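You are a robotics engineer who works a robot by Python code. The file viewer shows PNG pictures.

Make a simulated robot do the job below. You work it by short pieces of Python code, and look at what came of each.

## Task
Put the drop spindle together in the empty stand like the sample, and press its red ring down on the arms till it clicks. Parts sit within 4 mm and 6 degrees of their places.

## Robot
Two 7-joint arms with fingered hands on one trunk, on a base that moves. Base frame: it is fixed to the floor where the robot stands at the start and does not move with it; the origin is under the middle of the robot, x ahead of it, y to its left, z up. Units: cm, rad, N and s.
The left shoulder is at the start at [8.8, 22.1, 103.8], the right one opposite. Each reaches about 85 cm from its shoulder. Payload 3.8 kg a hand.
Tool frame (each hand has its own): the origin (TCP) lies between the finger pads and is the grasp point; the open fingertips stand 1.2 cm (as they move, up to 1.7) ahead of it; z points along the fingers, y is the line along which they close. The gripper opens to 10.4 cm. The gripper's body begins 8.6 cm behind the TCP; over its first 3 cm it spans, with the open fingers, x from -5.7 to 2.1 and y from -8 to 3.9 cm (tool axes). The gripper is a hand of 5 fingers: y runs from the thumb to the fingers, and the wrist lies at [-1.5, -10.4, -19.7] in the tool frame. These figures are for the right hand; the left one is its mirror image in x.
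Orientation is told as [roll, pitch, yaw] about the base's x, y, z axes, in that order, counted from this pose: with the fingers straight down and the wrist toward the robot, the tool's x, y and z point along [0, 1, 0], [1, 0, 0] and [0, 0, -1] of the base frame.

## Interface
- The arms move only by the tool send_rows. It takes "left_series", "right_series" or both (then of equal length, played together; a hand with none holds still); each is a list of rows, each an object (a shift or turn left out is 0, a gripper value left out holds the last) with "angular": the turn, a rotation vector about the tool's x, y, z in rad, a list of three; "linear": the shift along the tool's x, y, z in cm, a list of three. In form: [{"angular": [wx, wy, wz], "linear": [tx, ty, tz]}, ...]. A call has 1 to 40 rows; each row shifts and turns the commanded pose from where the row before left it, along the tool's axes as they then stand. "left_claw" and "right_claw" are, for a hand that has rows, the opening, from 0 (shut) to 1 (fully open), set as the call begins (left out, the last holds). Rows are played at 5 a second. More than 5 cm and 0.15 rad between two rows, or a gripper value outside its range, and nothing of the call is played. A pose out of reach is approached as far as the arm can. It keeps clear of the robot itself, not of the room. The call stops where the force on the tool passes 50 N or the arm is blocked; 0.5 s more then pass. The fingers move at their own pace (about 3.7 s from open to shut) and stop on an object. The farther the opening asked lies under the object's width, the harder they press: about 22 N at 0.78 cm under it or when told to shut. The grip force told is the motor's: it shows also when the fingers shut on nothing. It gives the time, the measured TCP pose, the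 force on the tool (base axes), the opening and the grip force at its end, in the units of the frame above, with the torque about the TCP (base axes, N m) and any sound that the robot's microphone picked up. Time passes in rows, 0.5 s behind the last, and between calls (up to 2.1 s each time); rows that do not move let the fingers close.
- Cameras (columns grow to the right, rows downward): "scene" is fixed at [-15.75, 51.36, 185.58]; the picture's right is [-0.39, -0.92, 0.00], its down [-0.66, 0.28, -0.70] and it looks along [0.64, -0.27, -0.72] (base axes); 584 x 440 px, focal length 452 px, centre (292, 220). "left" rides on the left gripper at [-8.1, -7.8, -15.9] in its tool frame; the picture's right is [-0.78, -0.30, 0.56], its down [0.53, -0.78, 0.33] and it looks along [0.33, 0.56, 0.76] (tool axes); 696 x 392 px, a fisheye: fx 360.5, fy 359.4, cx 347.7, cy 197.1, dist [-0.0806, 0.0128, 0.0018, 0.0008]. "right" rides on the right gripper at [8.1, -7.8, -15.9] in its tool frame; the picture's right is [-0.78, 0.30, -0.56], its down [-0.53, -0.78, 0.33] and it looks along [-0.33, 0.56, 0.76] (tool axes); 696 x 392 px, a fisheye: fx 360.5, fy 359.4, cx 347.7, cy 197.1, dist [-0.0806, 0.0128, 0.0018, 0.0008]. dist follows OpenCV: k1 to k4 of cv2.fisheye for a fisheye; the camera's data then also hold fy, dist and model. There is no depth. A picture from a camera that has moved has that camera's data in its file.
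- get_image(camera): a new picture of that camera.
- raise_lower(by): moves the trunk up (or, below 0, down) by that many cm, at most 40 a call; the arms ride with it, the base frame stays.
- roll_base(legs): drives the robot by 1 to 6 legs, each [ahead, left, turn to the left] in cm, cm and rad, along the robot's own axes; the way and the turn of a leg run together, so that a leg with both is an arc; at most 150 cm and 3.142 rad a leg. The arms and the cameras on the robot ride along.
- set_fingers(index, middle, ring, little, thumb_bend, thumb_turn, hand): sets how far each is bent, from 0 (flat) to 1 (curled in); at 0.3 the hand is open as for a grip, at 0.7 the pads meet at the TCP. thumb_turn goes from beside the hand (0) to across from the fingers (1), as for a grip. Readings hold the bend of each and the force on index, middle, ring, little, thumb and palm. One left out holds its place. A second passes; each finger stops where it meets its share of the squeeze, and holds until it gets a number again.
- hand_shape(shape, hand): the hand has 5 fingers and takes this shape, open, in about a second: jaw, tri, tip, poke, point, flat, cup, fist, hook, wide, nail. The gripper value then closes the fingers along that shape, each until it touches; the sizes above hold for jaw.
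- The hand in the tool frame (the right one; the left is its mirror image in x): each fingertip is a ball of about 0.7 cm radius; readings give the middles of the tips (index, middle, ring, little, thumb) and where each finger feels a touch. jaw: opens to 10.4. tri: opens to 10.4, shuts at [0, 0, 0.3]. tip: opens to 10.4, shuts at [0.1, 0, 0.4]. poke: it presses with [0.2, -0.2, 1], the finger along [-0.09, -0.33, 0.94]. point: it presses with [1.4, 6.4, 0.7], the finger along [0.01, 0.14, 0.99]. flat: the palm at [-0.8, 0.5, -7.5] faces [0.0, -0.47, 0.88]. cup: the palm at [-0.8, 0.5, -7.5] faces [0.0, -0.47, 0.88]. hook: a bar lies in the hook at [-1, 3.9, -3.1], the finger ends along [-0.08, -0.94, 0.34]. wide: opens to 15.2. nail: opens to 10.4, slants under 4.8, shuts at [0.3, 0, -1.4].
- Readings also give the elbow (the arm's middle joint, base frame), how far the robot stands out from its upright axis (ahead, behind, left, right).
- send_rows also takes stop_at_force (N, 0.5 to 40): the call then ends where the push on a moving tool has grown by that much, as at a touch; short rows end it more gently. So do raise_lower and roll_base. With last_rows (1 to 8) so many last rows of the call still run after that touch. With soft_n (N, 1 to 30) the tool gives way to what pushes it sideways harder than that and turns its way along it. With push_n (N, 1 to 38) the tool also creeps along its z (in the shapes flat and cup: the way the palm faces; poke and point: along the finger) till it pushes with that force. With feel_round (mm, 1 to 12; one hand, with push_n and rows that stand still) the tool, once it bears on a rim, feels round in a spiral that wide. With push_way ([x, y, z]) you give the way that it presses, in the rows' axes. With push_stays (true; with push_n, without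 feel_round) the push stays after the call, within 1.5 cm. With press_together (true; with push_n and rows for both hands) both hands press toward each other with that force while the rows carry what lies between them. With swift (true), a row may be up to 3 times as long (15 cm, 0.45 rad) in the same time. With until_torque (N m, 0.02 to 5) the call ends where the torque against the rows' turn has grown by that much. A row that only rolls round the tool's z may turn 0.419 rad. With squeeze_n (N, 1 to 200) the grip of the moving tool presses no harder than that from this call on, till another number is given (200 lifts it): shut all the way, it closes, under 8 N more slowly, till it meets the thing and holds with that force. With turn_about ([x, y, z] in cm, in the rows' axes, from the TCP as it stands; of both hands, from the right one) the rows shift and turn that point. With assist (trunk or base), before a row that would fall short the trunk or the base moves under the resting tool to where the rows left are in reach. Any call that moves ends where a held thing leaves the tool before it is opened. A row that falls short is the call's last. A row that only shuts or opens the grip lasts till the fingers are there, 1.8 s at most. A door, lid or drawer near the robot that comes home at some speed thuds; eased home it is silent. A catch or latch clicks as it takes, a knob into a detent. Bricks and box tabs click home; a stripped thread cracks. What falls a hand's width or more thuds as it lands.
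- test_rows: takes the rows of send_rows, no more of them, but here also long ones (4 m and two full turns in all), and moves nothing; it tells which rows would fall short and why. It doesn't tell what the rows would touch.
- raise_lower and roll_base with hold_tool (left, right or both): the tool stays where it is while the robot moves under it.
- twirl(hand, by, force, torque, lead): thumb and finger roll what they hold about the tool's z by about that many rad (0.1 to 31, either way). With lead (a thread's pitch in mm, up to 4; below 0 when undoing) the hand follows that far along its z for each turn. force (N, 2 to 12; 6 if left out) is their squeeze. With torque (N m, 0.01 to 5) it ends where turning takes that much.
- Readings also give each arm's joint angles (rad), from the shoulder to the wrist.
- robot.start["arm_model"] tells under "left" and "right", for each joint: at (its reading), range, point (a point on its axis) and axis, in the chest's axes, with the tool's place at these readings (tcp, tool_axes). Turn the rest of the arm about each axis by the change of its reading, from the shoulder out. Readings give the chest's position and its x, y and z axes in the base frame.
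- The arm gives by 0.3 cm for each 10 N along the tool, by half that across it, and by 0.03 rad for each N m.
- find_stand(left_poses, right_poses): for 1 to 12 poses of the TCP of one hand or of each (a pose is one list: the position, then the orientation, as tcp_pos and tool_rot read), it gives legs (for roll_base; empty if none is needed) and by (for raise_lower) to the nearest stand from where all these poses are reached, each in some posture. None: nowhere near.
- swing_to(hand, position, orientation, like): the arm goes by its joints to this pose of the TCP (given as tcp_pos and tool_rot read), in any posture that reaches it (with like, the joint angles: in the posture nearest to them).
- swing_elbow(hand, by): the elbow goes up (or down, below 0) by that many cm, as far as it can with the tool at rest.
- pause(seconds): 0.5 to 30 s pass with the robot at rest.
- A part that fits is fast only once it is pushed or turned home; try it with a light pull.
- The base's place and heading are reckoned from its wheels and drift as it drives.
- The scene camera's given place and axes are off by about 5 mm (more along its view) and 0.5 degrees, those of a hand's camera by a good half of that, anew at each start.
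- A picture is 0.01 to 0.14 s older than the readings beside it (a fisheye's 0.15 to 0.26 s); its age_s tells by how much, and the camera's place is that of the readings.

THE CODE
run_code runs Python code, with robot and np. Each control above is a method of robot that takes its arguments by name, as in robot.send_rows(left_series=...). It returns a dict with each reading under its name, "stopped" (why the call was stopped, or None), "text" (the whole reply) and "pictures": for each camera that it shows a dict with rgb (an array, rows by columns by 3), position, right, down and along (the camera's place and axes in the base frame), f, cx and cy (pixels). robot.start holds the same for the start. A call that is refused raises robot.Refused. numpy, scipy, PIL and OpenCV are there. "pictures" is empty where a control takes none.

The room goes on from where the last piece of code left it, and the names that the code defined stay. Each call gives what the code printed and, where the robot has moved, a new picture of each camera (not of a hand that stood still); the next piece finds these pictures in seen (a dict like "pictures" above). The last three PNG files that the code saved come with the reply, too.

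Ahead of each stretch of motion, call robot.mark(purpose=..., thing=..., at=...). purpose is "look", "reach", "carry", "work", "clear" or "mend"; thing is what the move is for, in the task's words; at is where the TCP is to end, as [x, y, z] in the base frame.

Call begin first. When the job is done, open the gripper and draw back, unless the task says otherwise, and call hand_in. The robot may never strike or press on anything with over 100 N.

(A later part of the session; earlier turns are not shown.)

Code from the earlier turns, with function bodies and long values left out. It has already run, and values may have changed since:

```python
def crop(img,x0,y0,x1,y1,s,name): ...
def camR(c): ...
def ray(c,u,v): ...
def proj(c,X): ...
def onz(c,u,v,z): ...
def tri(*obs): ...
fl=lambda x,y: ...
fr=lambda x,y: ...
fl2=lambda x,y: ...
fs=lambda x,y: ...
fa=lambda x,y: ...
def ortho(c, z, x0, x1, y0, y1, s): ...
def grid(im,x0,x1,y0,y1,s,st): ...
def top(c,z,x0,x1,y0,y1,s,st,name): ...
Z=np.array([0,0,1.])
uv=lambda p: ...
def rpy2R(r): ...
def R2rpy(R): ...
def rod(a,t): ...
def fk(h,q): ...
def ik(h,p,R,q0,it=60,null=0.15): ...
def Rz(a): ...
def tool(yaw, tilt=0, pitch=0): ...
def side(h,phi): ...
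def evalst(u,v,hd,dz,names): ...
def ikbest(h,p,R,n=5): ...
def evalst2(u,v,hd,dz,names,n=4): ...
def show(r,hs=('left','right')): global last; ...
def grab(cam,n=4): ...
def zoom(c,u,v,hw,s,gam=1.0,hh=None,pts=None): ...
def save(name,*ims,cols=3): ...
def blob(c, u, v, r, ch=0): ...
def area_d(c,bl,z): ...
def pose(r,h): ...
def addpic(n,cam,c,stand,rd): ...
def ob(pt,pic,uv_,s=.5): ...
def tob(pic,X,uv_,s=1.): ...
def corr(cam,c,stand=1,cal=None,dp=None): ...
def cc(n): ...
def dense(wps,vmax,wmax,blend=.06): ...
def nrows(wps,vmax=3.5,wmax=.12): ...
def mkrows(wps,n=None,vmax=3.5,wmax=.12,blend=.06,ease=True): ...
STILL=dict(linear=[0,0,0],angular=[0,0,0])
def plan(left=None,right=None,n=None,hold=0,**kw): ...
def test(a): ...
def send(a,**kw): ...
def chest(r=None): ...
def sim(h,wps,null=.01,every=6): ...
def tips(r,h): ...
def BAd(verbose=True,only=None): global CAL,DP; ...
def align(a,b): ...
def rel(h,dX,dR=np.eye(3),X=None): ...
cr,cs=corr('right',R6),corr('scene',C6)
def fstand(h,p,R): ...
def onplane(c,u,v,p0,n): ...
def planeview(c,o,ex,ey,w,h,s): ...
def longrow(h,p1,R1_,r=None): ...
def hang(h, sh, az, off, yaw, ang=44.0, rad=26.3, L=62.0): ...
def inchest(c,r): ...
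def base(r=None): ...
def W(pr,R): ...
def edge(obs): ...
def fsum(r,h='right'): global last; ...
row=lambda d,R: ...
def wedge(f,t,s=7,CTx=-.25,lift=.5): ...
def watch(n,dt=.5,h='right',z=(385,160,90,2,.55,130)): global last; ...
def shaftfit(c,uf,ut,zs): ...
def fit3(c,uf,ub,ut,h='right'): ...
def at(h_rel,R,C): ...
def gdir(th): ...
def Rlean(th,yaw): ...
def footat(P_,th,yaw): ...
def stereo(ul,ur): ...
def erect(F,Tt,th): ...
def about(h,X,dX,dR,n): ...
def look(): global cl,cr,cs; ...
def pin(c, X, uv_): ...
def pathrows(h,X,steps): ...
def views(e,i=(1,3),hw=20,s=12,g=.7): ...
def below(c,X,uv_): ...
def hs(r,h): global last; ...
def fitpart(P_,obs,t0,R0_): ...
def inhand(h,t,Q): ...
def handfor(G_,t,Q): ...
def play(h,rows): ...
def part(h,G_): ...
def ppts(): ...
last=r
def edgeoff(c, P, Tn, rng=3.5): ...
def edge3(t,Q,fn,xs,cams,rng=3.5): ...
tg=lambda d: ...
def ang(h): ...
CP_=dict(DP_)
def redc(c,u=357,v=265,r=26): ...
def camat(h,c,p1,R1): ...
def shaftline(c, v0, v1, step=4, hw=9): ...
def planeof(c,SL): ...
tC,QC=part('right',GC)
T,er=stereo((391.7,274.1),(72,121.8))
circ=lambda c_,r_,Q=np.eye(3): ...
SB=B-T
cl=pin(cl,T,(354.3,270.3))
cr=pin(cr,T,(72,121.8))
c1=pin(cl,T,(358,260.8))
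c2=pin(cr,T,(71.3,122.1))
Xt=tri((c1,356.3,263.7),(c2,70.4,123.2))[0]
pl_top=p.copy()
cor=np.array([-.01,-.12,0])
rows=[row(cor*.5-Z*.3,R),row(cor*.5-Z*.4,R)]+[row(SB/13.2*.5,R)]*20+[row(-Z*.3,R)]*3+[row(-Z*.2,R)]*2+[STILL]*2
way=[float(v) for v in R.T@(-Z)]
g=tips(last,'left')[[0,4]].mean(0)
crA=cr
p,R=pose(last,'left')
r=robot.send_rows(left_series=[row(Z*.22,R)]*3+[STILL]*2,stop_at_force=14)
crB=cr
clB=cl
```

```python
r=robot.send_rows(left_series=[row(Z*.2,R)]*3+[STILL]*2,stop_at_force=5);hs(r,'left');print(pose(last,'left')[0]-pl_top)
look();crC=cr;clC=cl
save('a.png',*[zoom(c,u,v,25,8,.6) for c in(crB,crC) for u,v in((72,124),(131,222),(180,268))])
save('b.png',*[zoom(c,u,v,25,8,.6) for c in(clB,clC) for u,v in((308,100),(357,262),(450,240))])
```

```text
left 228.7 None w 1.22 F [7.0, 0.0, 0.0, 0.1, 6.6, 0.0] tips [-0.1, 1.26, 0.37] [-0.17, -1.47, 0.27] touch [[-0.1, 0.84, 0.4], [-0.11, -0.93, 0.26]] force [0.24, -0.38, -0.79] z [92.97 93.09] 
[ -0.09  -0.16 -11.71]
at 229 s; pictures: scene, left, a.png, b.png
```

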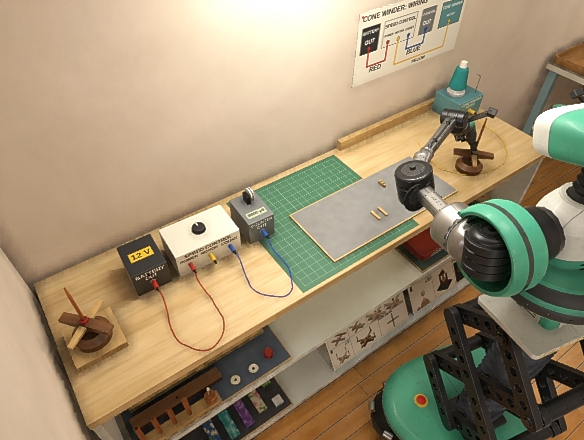

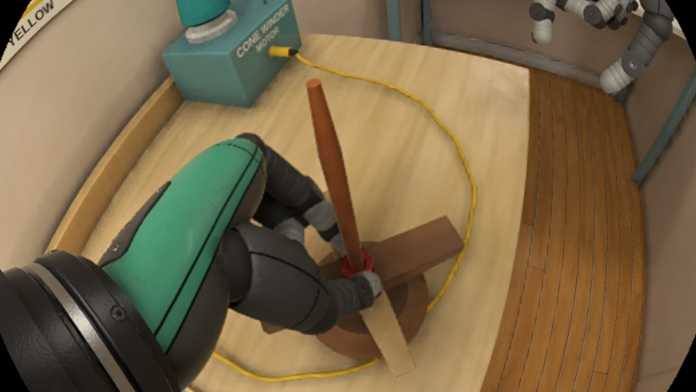

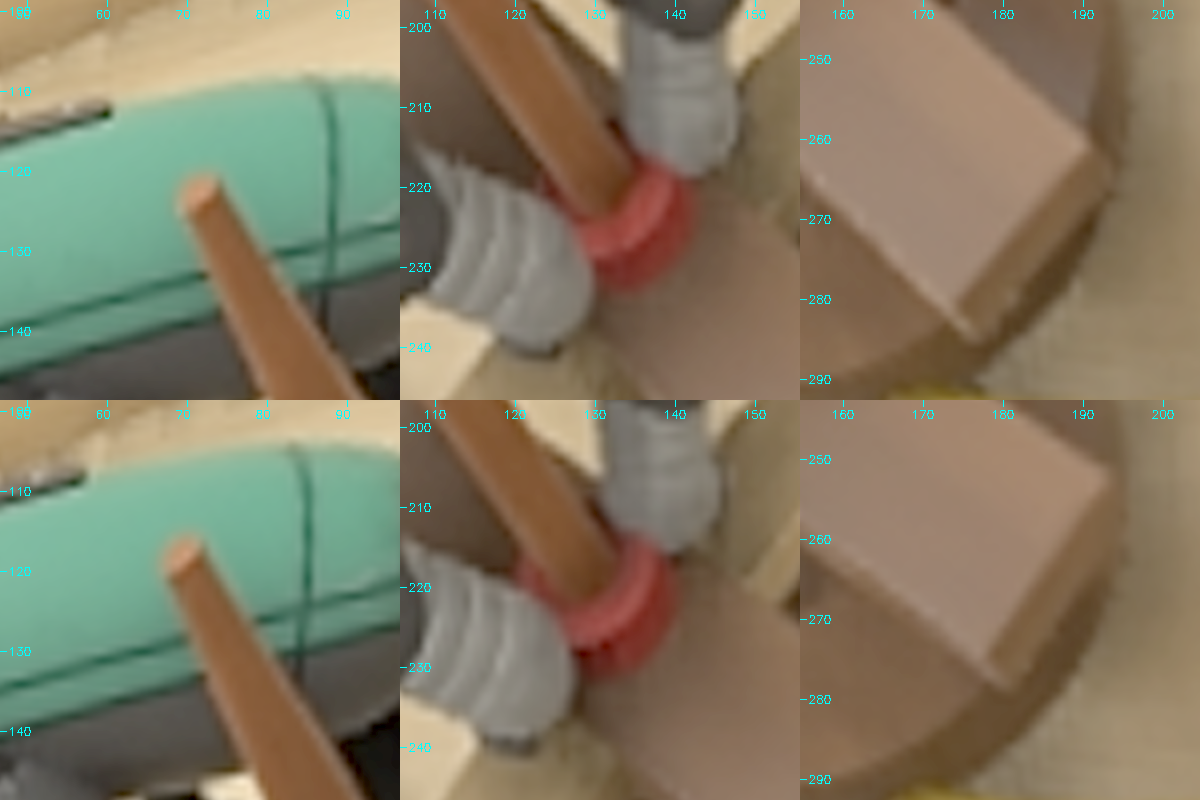

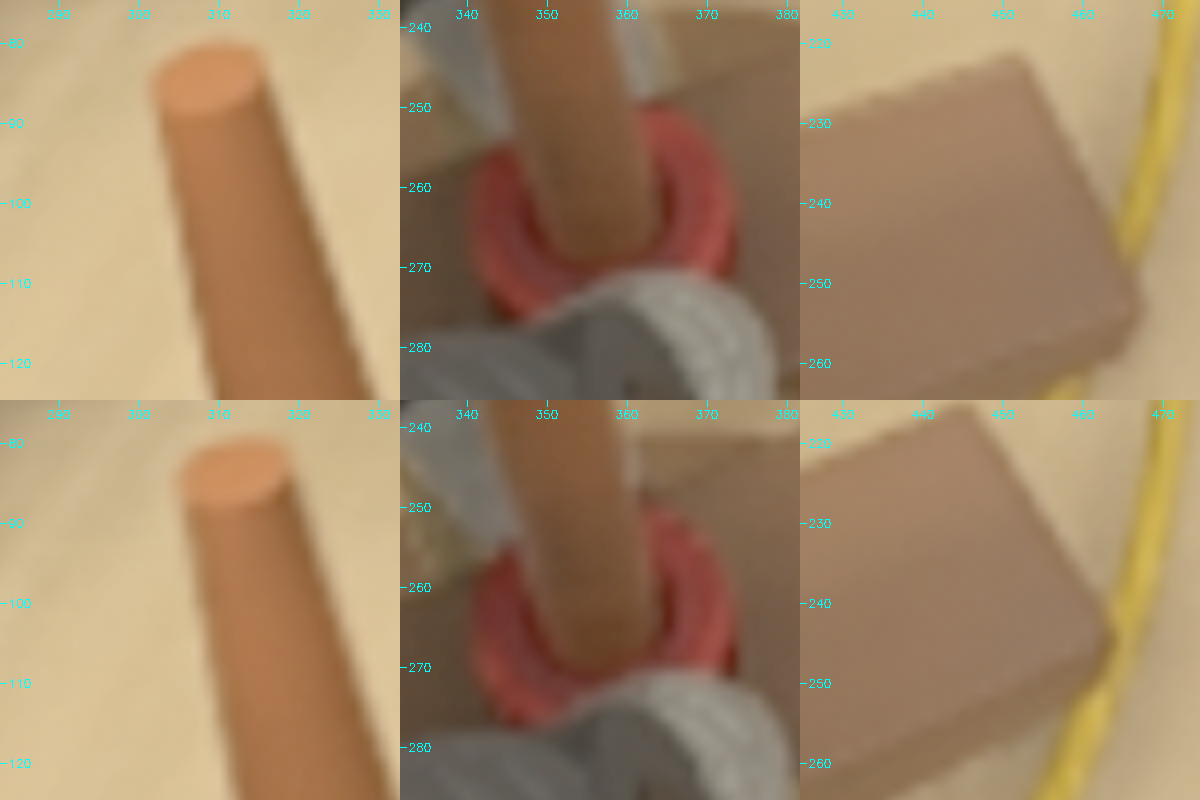

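```python
p,R=pose(last,'left')
robot.mark(purpose='carry',thing='spindle back down into its stand',at=[float(v) for v in p-Z*.7])
r=robot.send_rows(left_series=[row(-Z*.2,R)]*3+[row(-Z*.1,R)]*2+[STILL]*2,stop_at_force=2.5);hs(r,'left');print(pose(last,'left')[0]-pl_top)
p,R=pose(last,'left');pe=np.array([73,-33,105.])
robot.mark(purpose='clear',thing='red ring',at=[float(v) for v in pe])
r=robot.send_rows(left_series=[STILL],left_claw=.38);hs(r,'left')
wl=[(p-R[:,2]*5,R),(p-R[:,2]*9+np.array([0,4,0]),R),(pe,tool(-25,-28))]
if max(r['left_finger forces'])<.5 and r['left_grip_width']>3:
    a=plan(left=wl,vmax=2,hold=2);test(a);r=robot.send_rows(**a);hs(r,'left')
look()
save('a.png',zoom(cl,*proj(cl,T-Z*9)[0],80,4,.7),zoom(cr,130,205,100,3,.7),zoom(cs,473,150,40,8,.8),zoom(cs,88,322,40,8,.8),cols=2)
```

```text
left 230.5 stopped in row 6 (left hand): the force on the tool changed by as much as was asked; the commanded pose now lies on the row's line, as far along as the tool got w 1.1 F [9.3, 0.1, 0.0, 0.0, 9.3, 0.1] tips [-0.1, 1.26, 0.37] [-0.18, -1.39, 0.31] touch [[-0.16, 0.8, 0.4], [-0.07, -0.93, 0.25]] force [0.8, -0.1, 1.6] z [92.4  92.49] 
[ -0.12  -0.15 -12.28]
left 232.2 None w 3.98 F [0.0, 0.0, 0.0, 0.1, 0.0, 0.0] tips [0.02, 2.71, 0.41] [-0.04, -2.81, 0.24] touch [] force [-0.1, 0.26, 0.64] z [92.26 92.44] 
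every row is in reach
left fingertips at the last pose, as now bent (base frame): [[75.4, -34.4, 104.7], [74.0, -30.1, 108.9], [74.6, -28.4, 108.9], [75.0, -27.1, 108.9], [70.5, -32.0, 104.8]]
left 235.6 None w 3.99 F [0.0, 0.0, 0.0, 0.0, 0.0, 0.1] tips [0.02, 2.71, 0.41] [-0.04, -2.81, 0.24] touch [] force [-0.13, -0.2, 0.24] z [104.69 104.85]
at 236 s; pictures: scene, left, a.png
```

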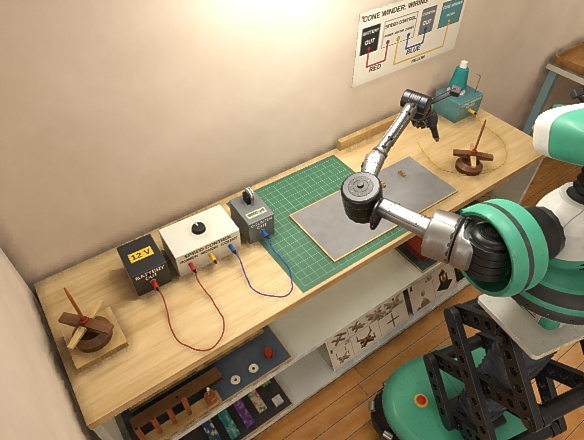

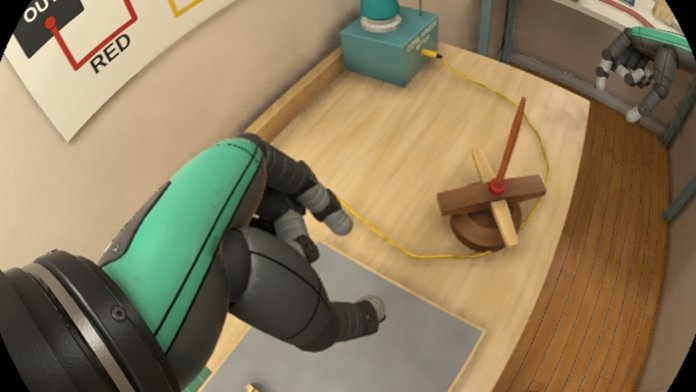

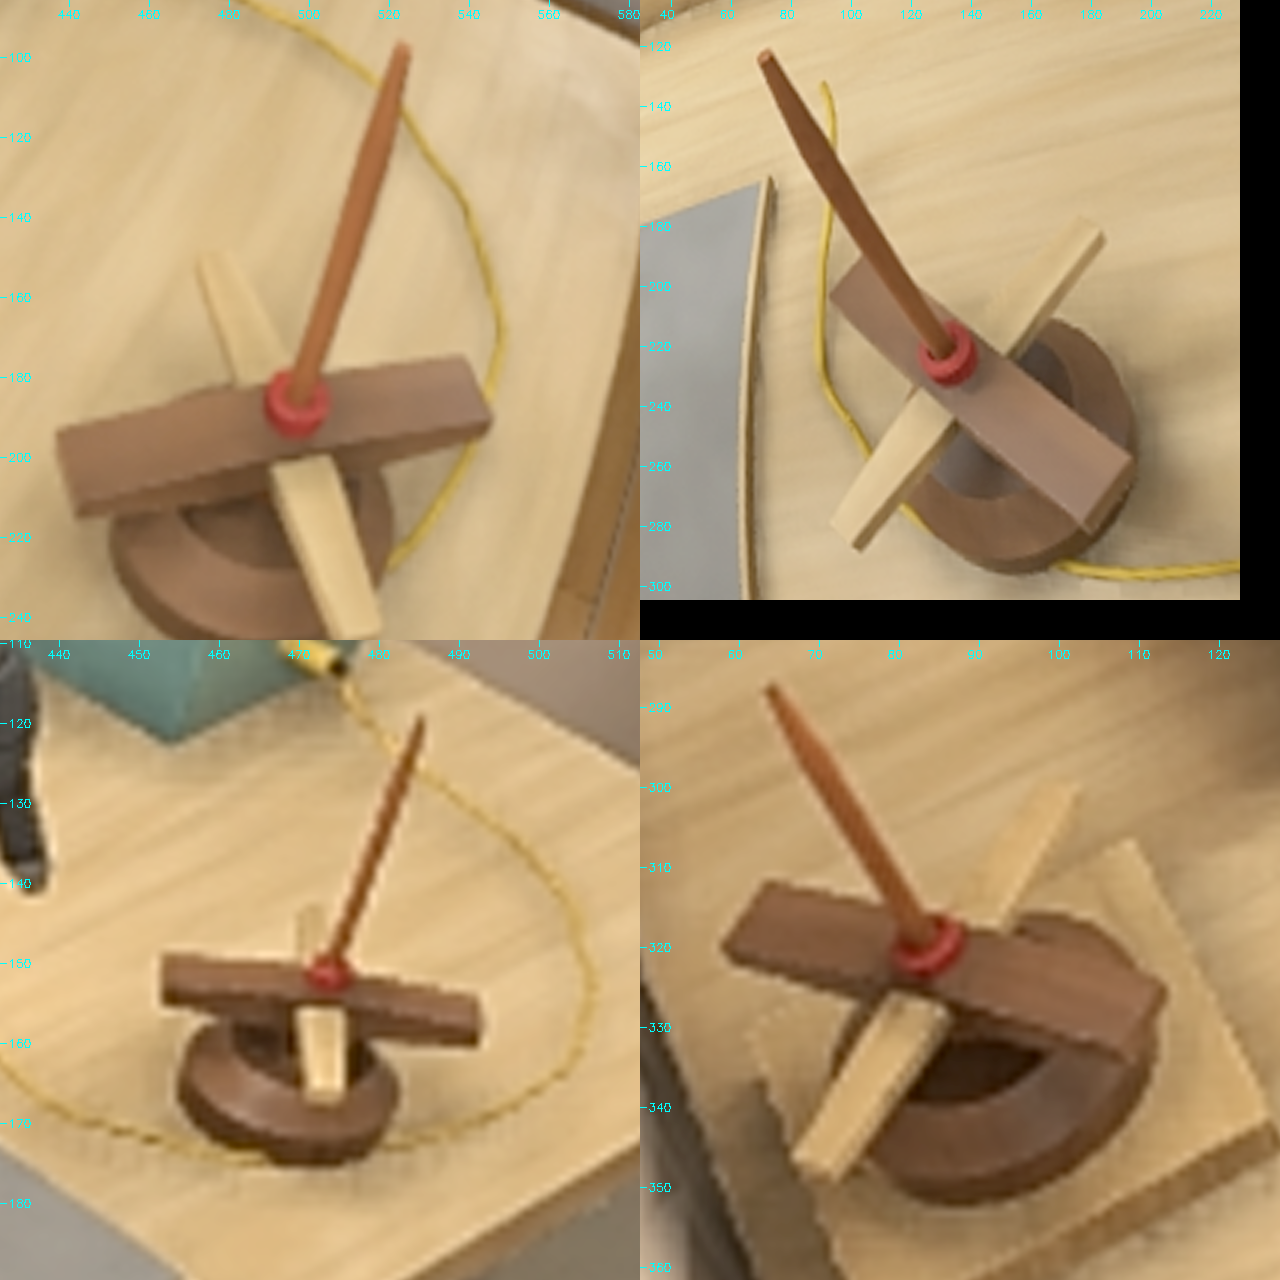

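```python
T2,er=stereo((523.3,97),(71.6,123));print('tip',T2,er)
Rt,er=stereo((497.3,184.7),(131.4,220.3));print('ring top',Rt,er,'lean deg',np.degrees(np.arctan(np.linalg.norm((T2-Rt)[:2])/(T2-Rt)[2])).round(1))
oC=[(cl,'lf',(436.5,193.2)),(cl,'lnb',(442,215)),(cl,'rf',(539,174)),(cl,'rn',(546,189)),(cl,'Tl',(472.5,150.5)),(cr,'ln',(92.8,201.5)),(cr,'rf',(192.5,256.5)),(cr,'rn',(177,278.5)),(cr,'Nl',(93,278)),(cr,'Nr',(101,286)),(cr,'Tr',(183.5,181)),(cr,'Tl',(177,175.5))]
tF,QF=fitpart(CP_,oC,tC,QC)
print('ring top over cross middle',Rt-tF)
save('a.png',robot.start['pictures']['scene']['rgb'],cs['rgb'],cols=2)
```

```text
tip [ 73.12 -52.4  104.74] [0.1, 0.1]
ring top [ 73.12 -52.4   92.43] [0.03, 0.03] lean deg 0.0
t [ 73.1  -52.39  90.7 ] rpy [-0.09  0.26 53.96] res [ 0.6 -0.1 -0.1  1.   0.2  0.4  0.9  1.8 -0.4 -1.2  0.   1.   1.1 -0.3  0.2 -0.7  0.  -0.4 -1.  -0.8  0.8 -0.3 -0.7 -0.1]
ring top over cross middle [ 0.02 -0.01  1.73]
at 236 s; pictures: a.png
```

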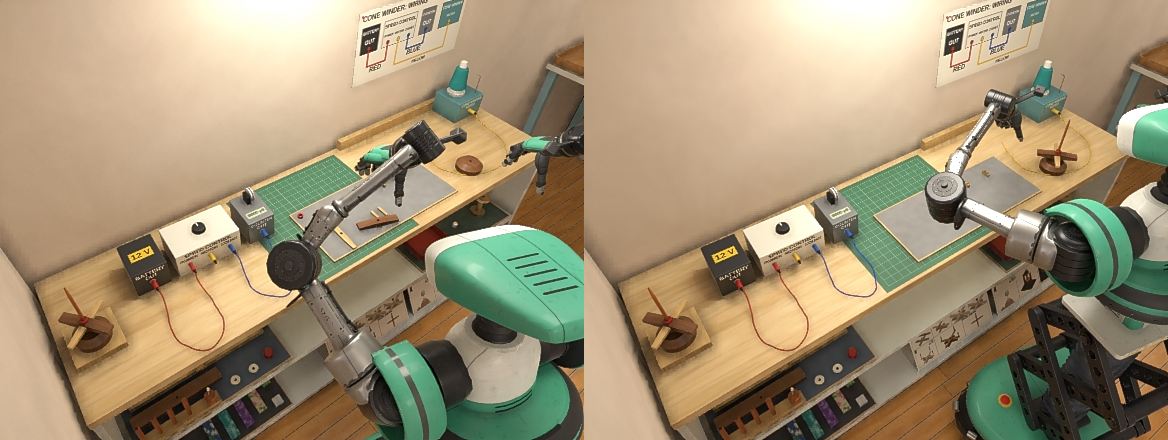

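Request:
hand_in()

```text
Handed in.
```

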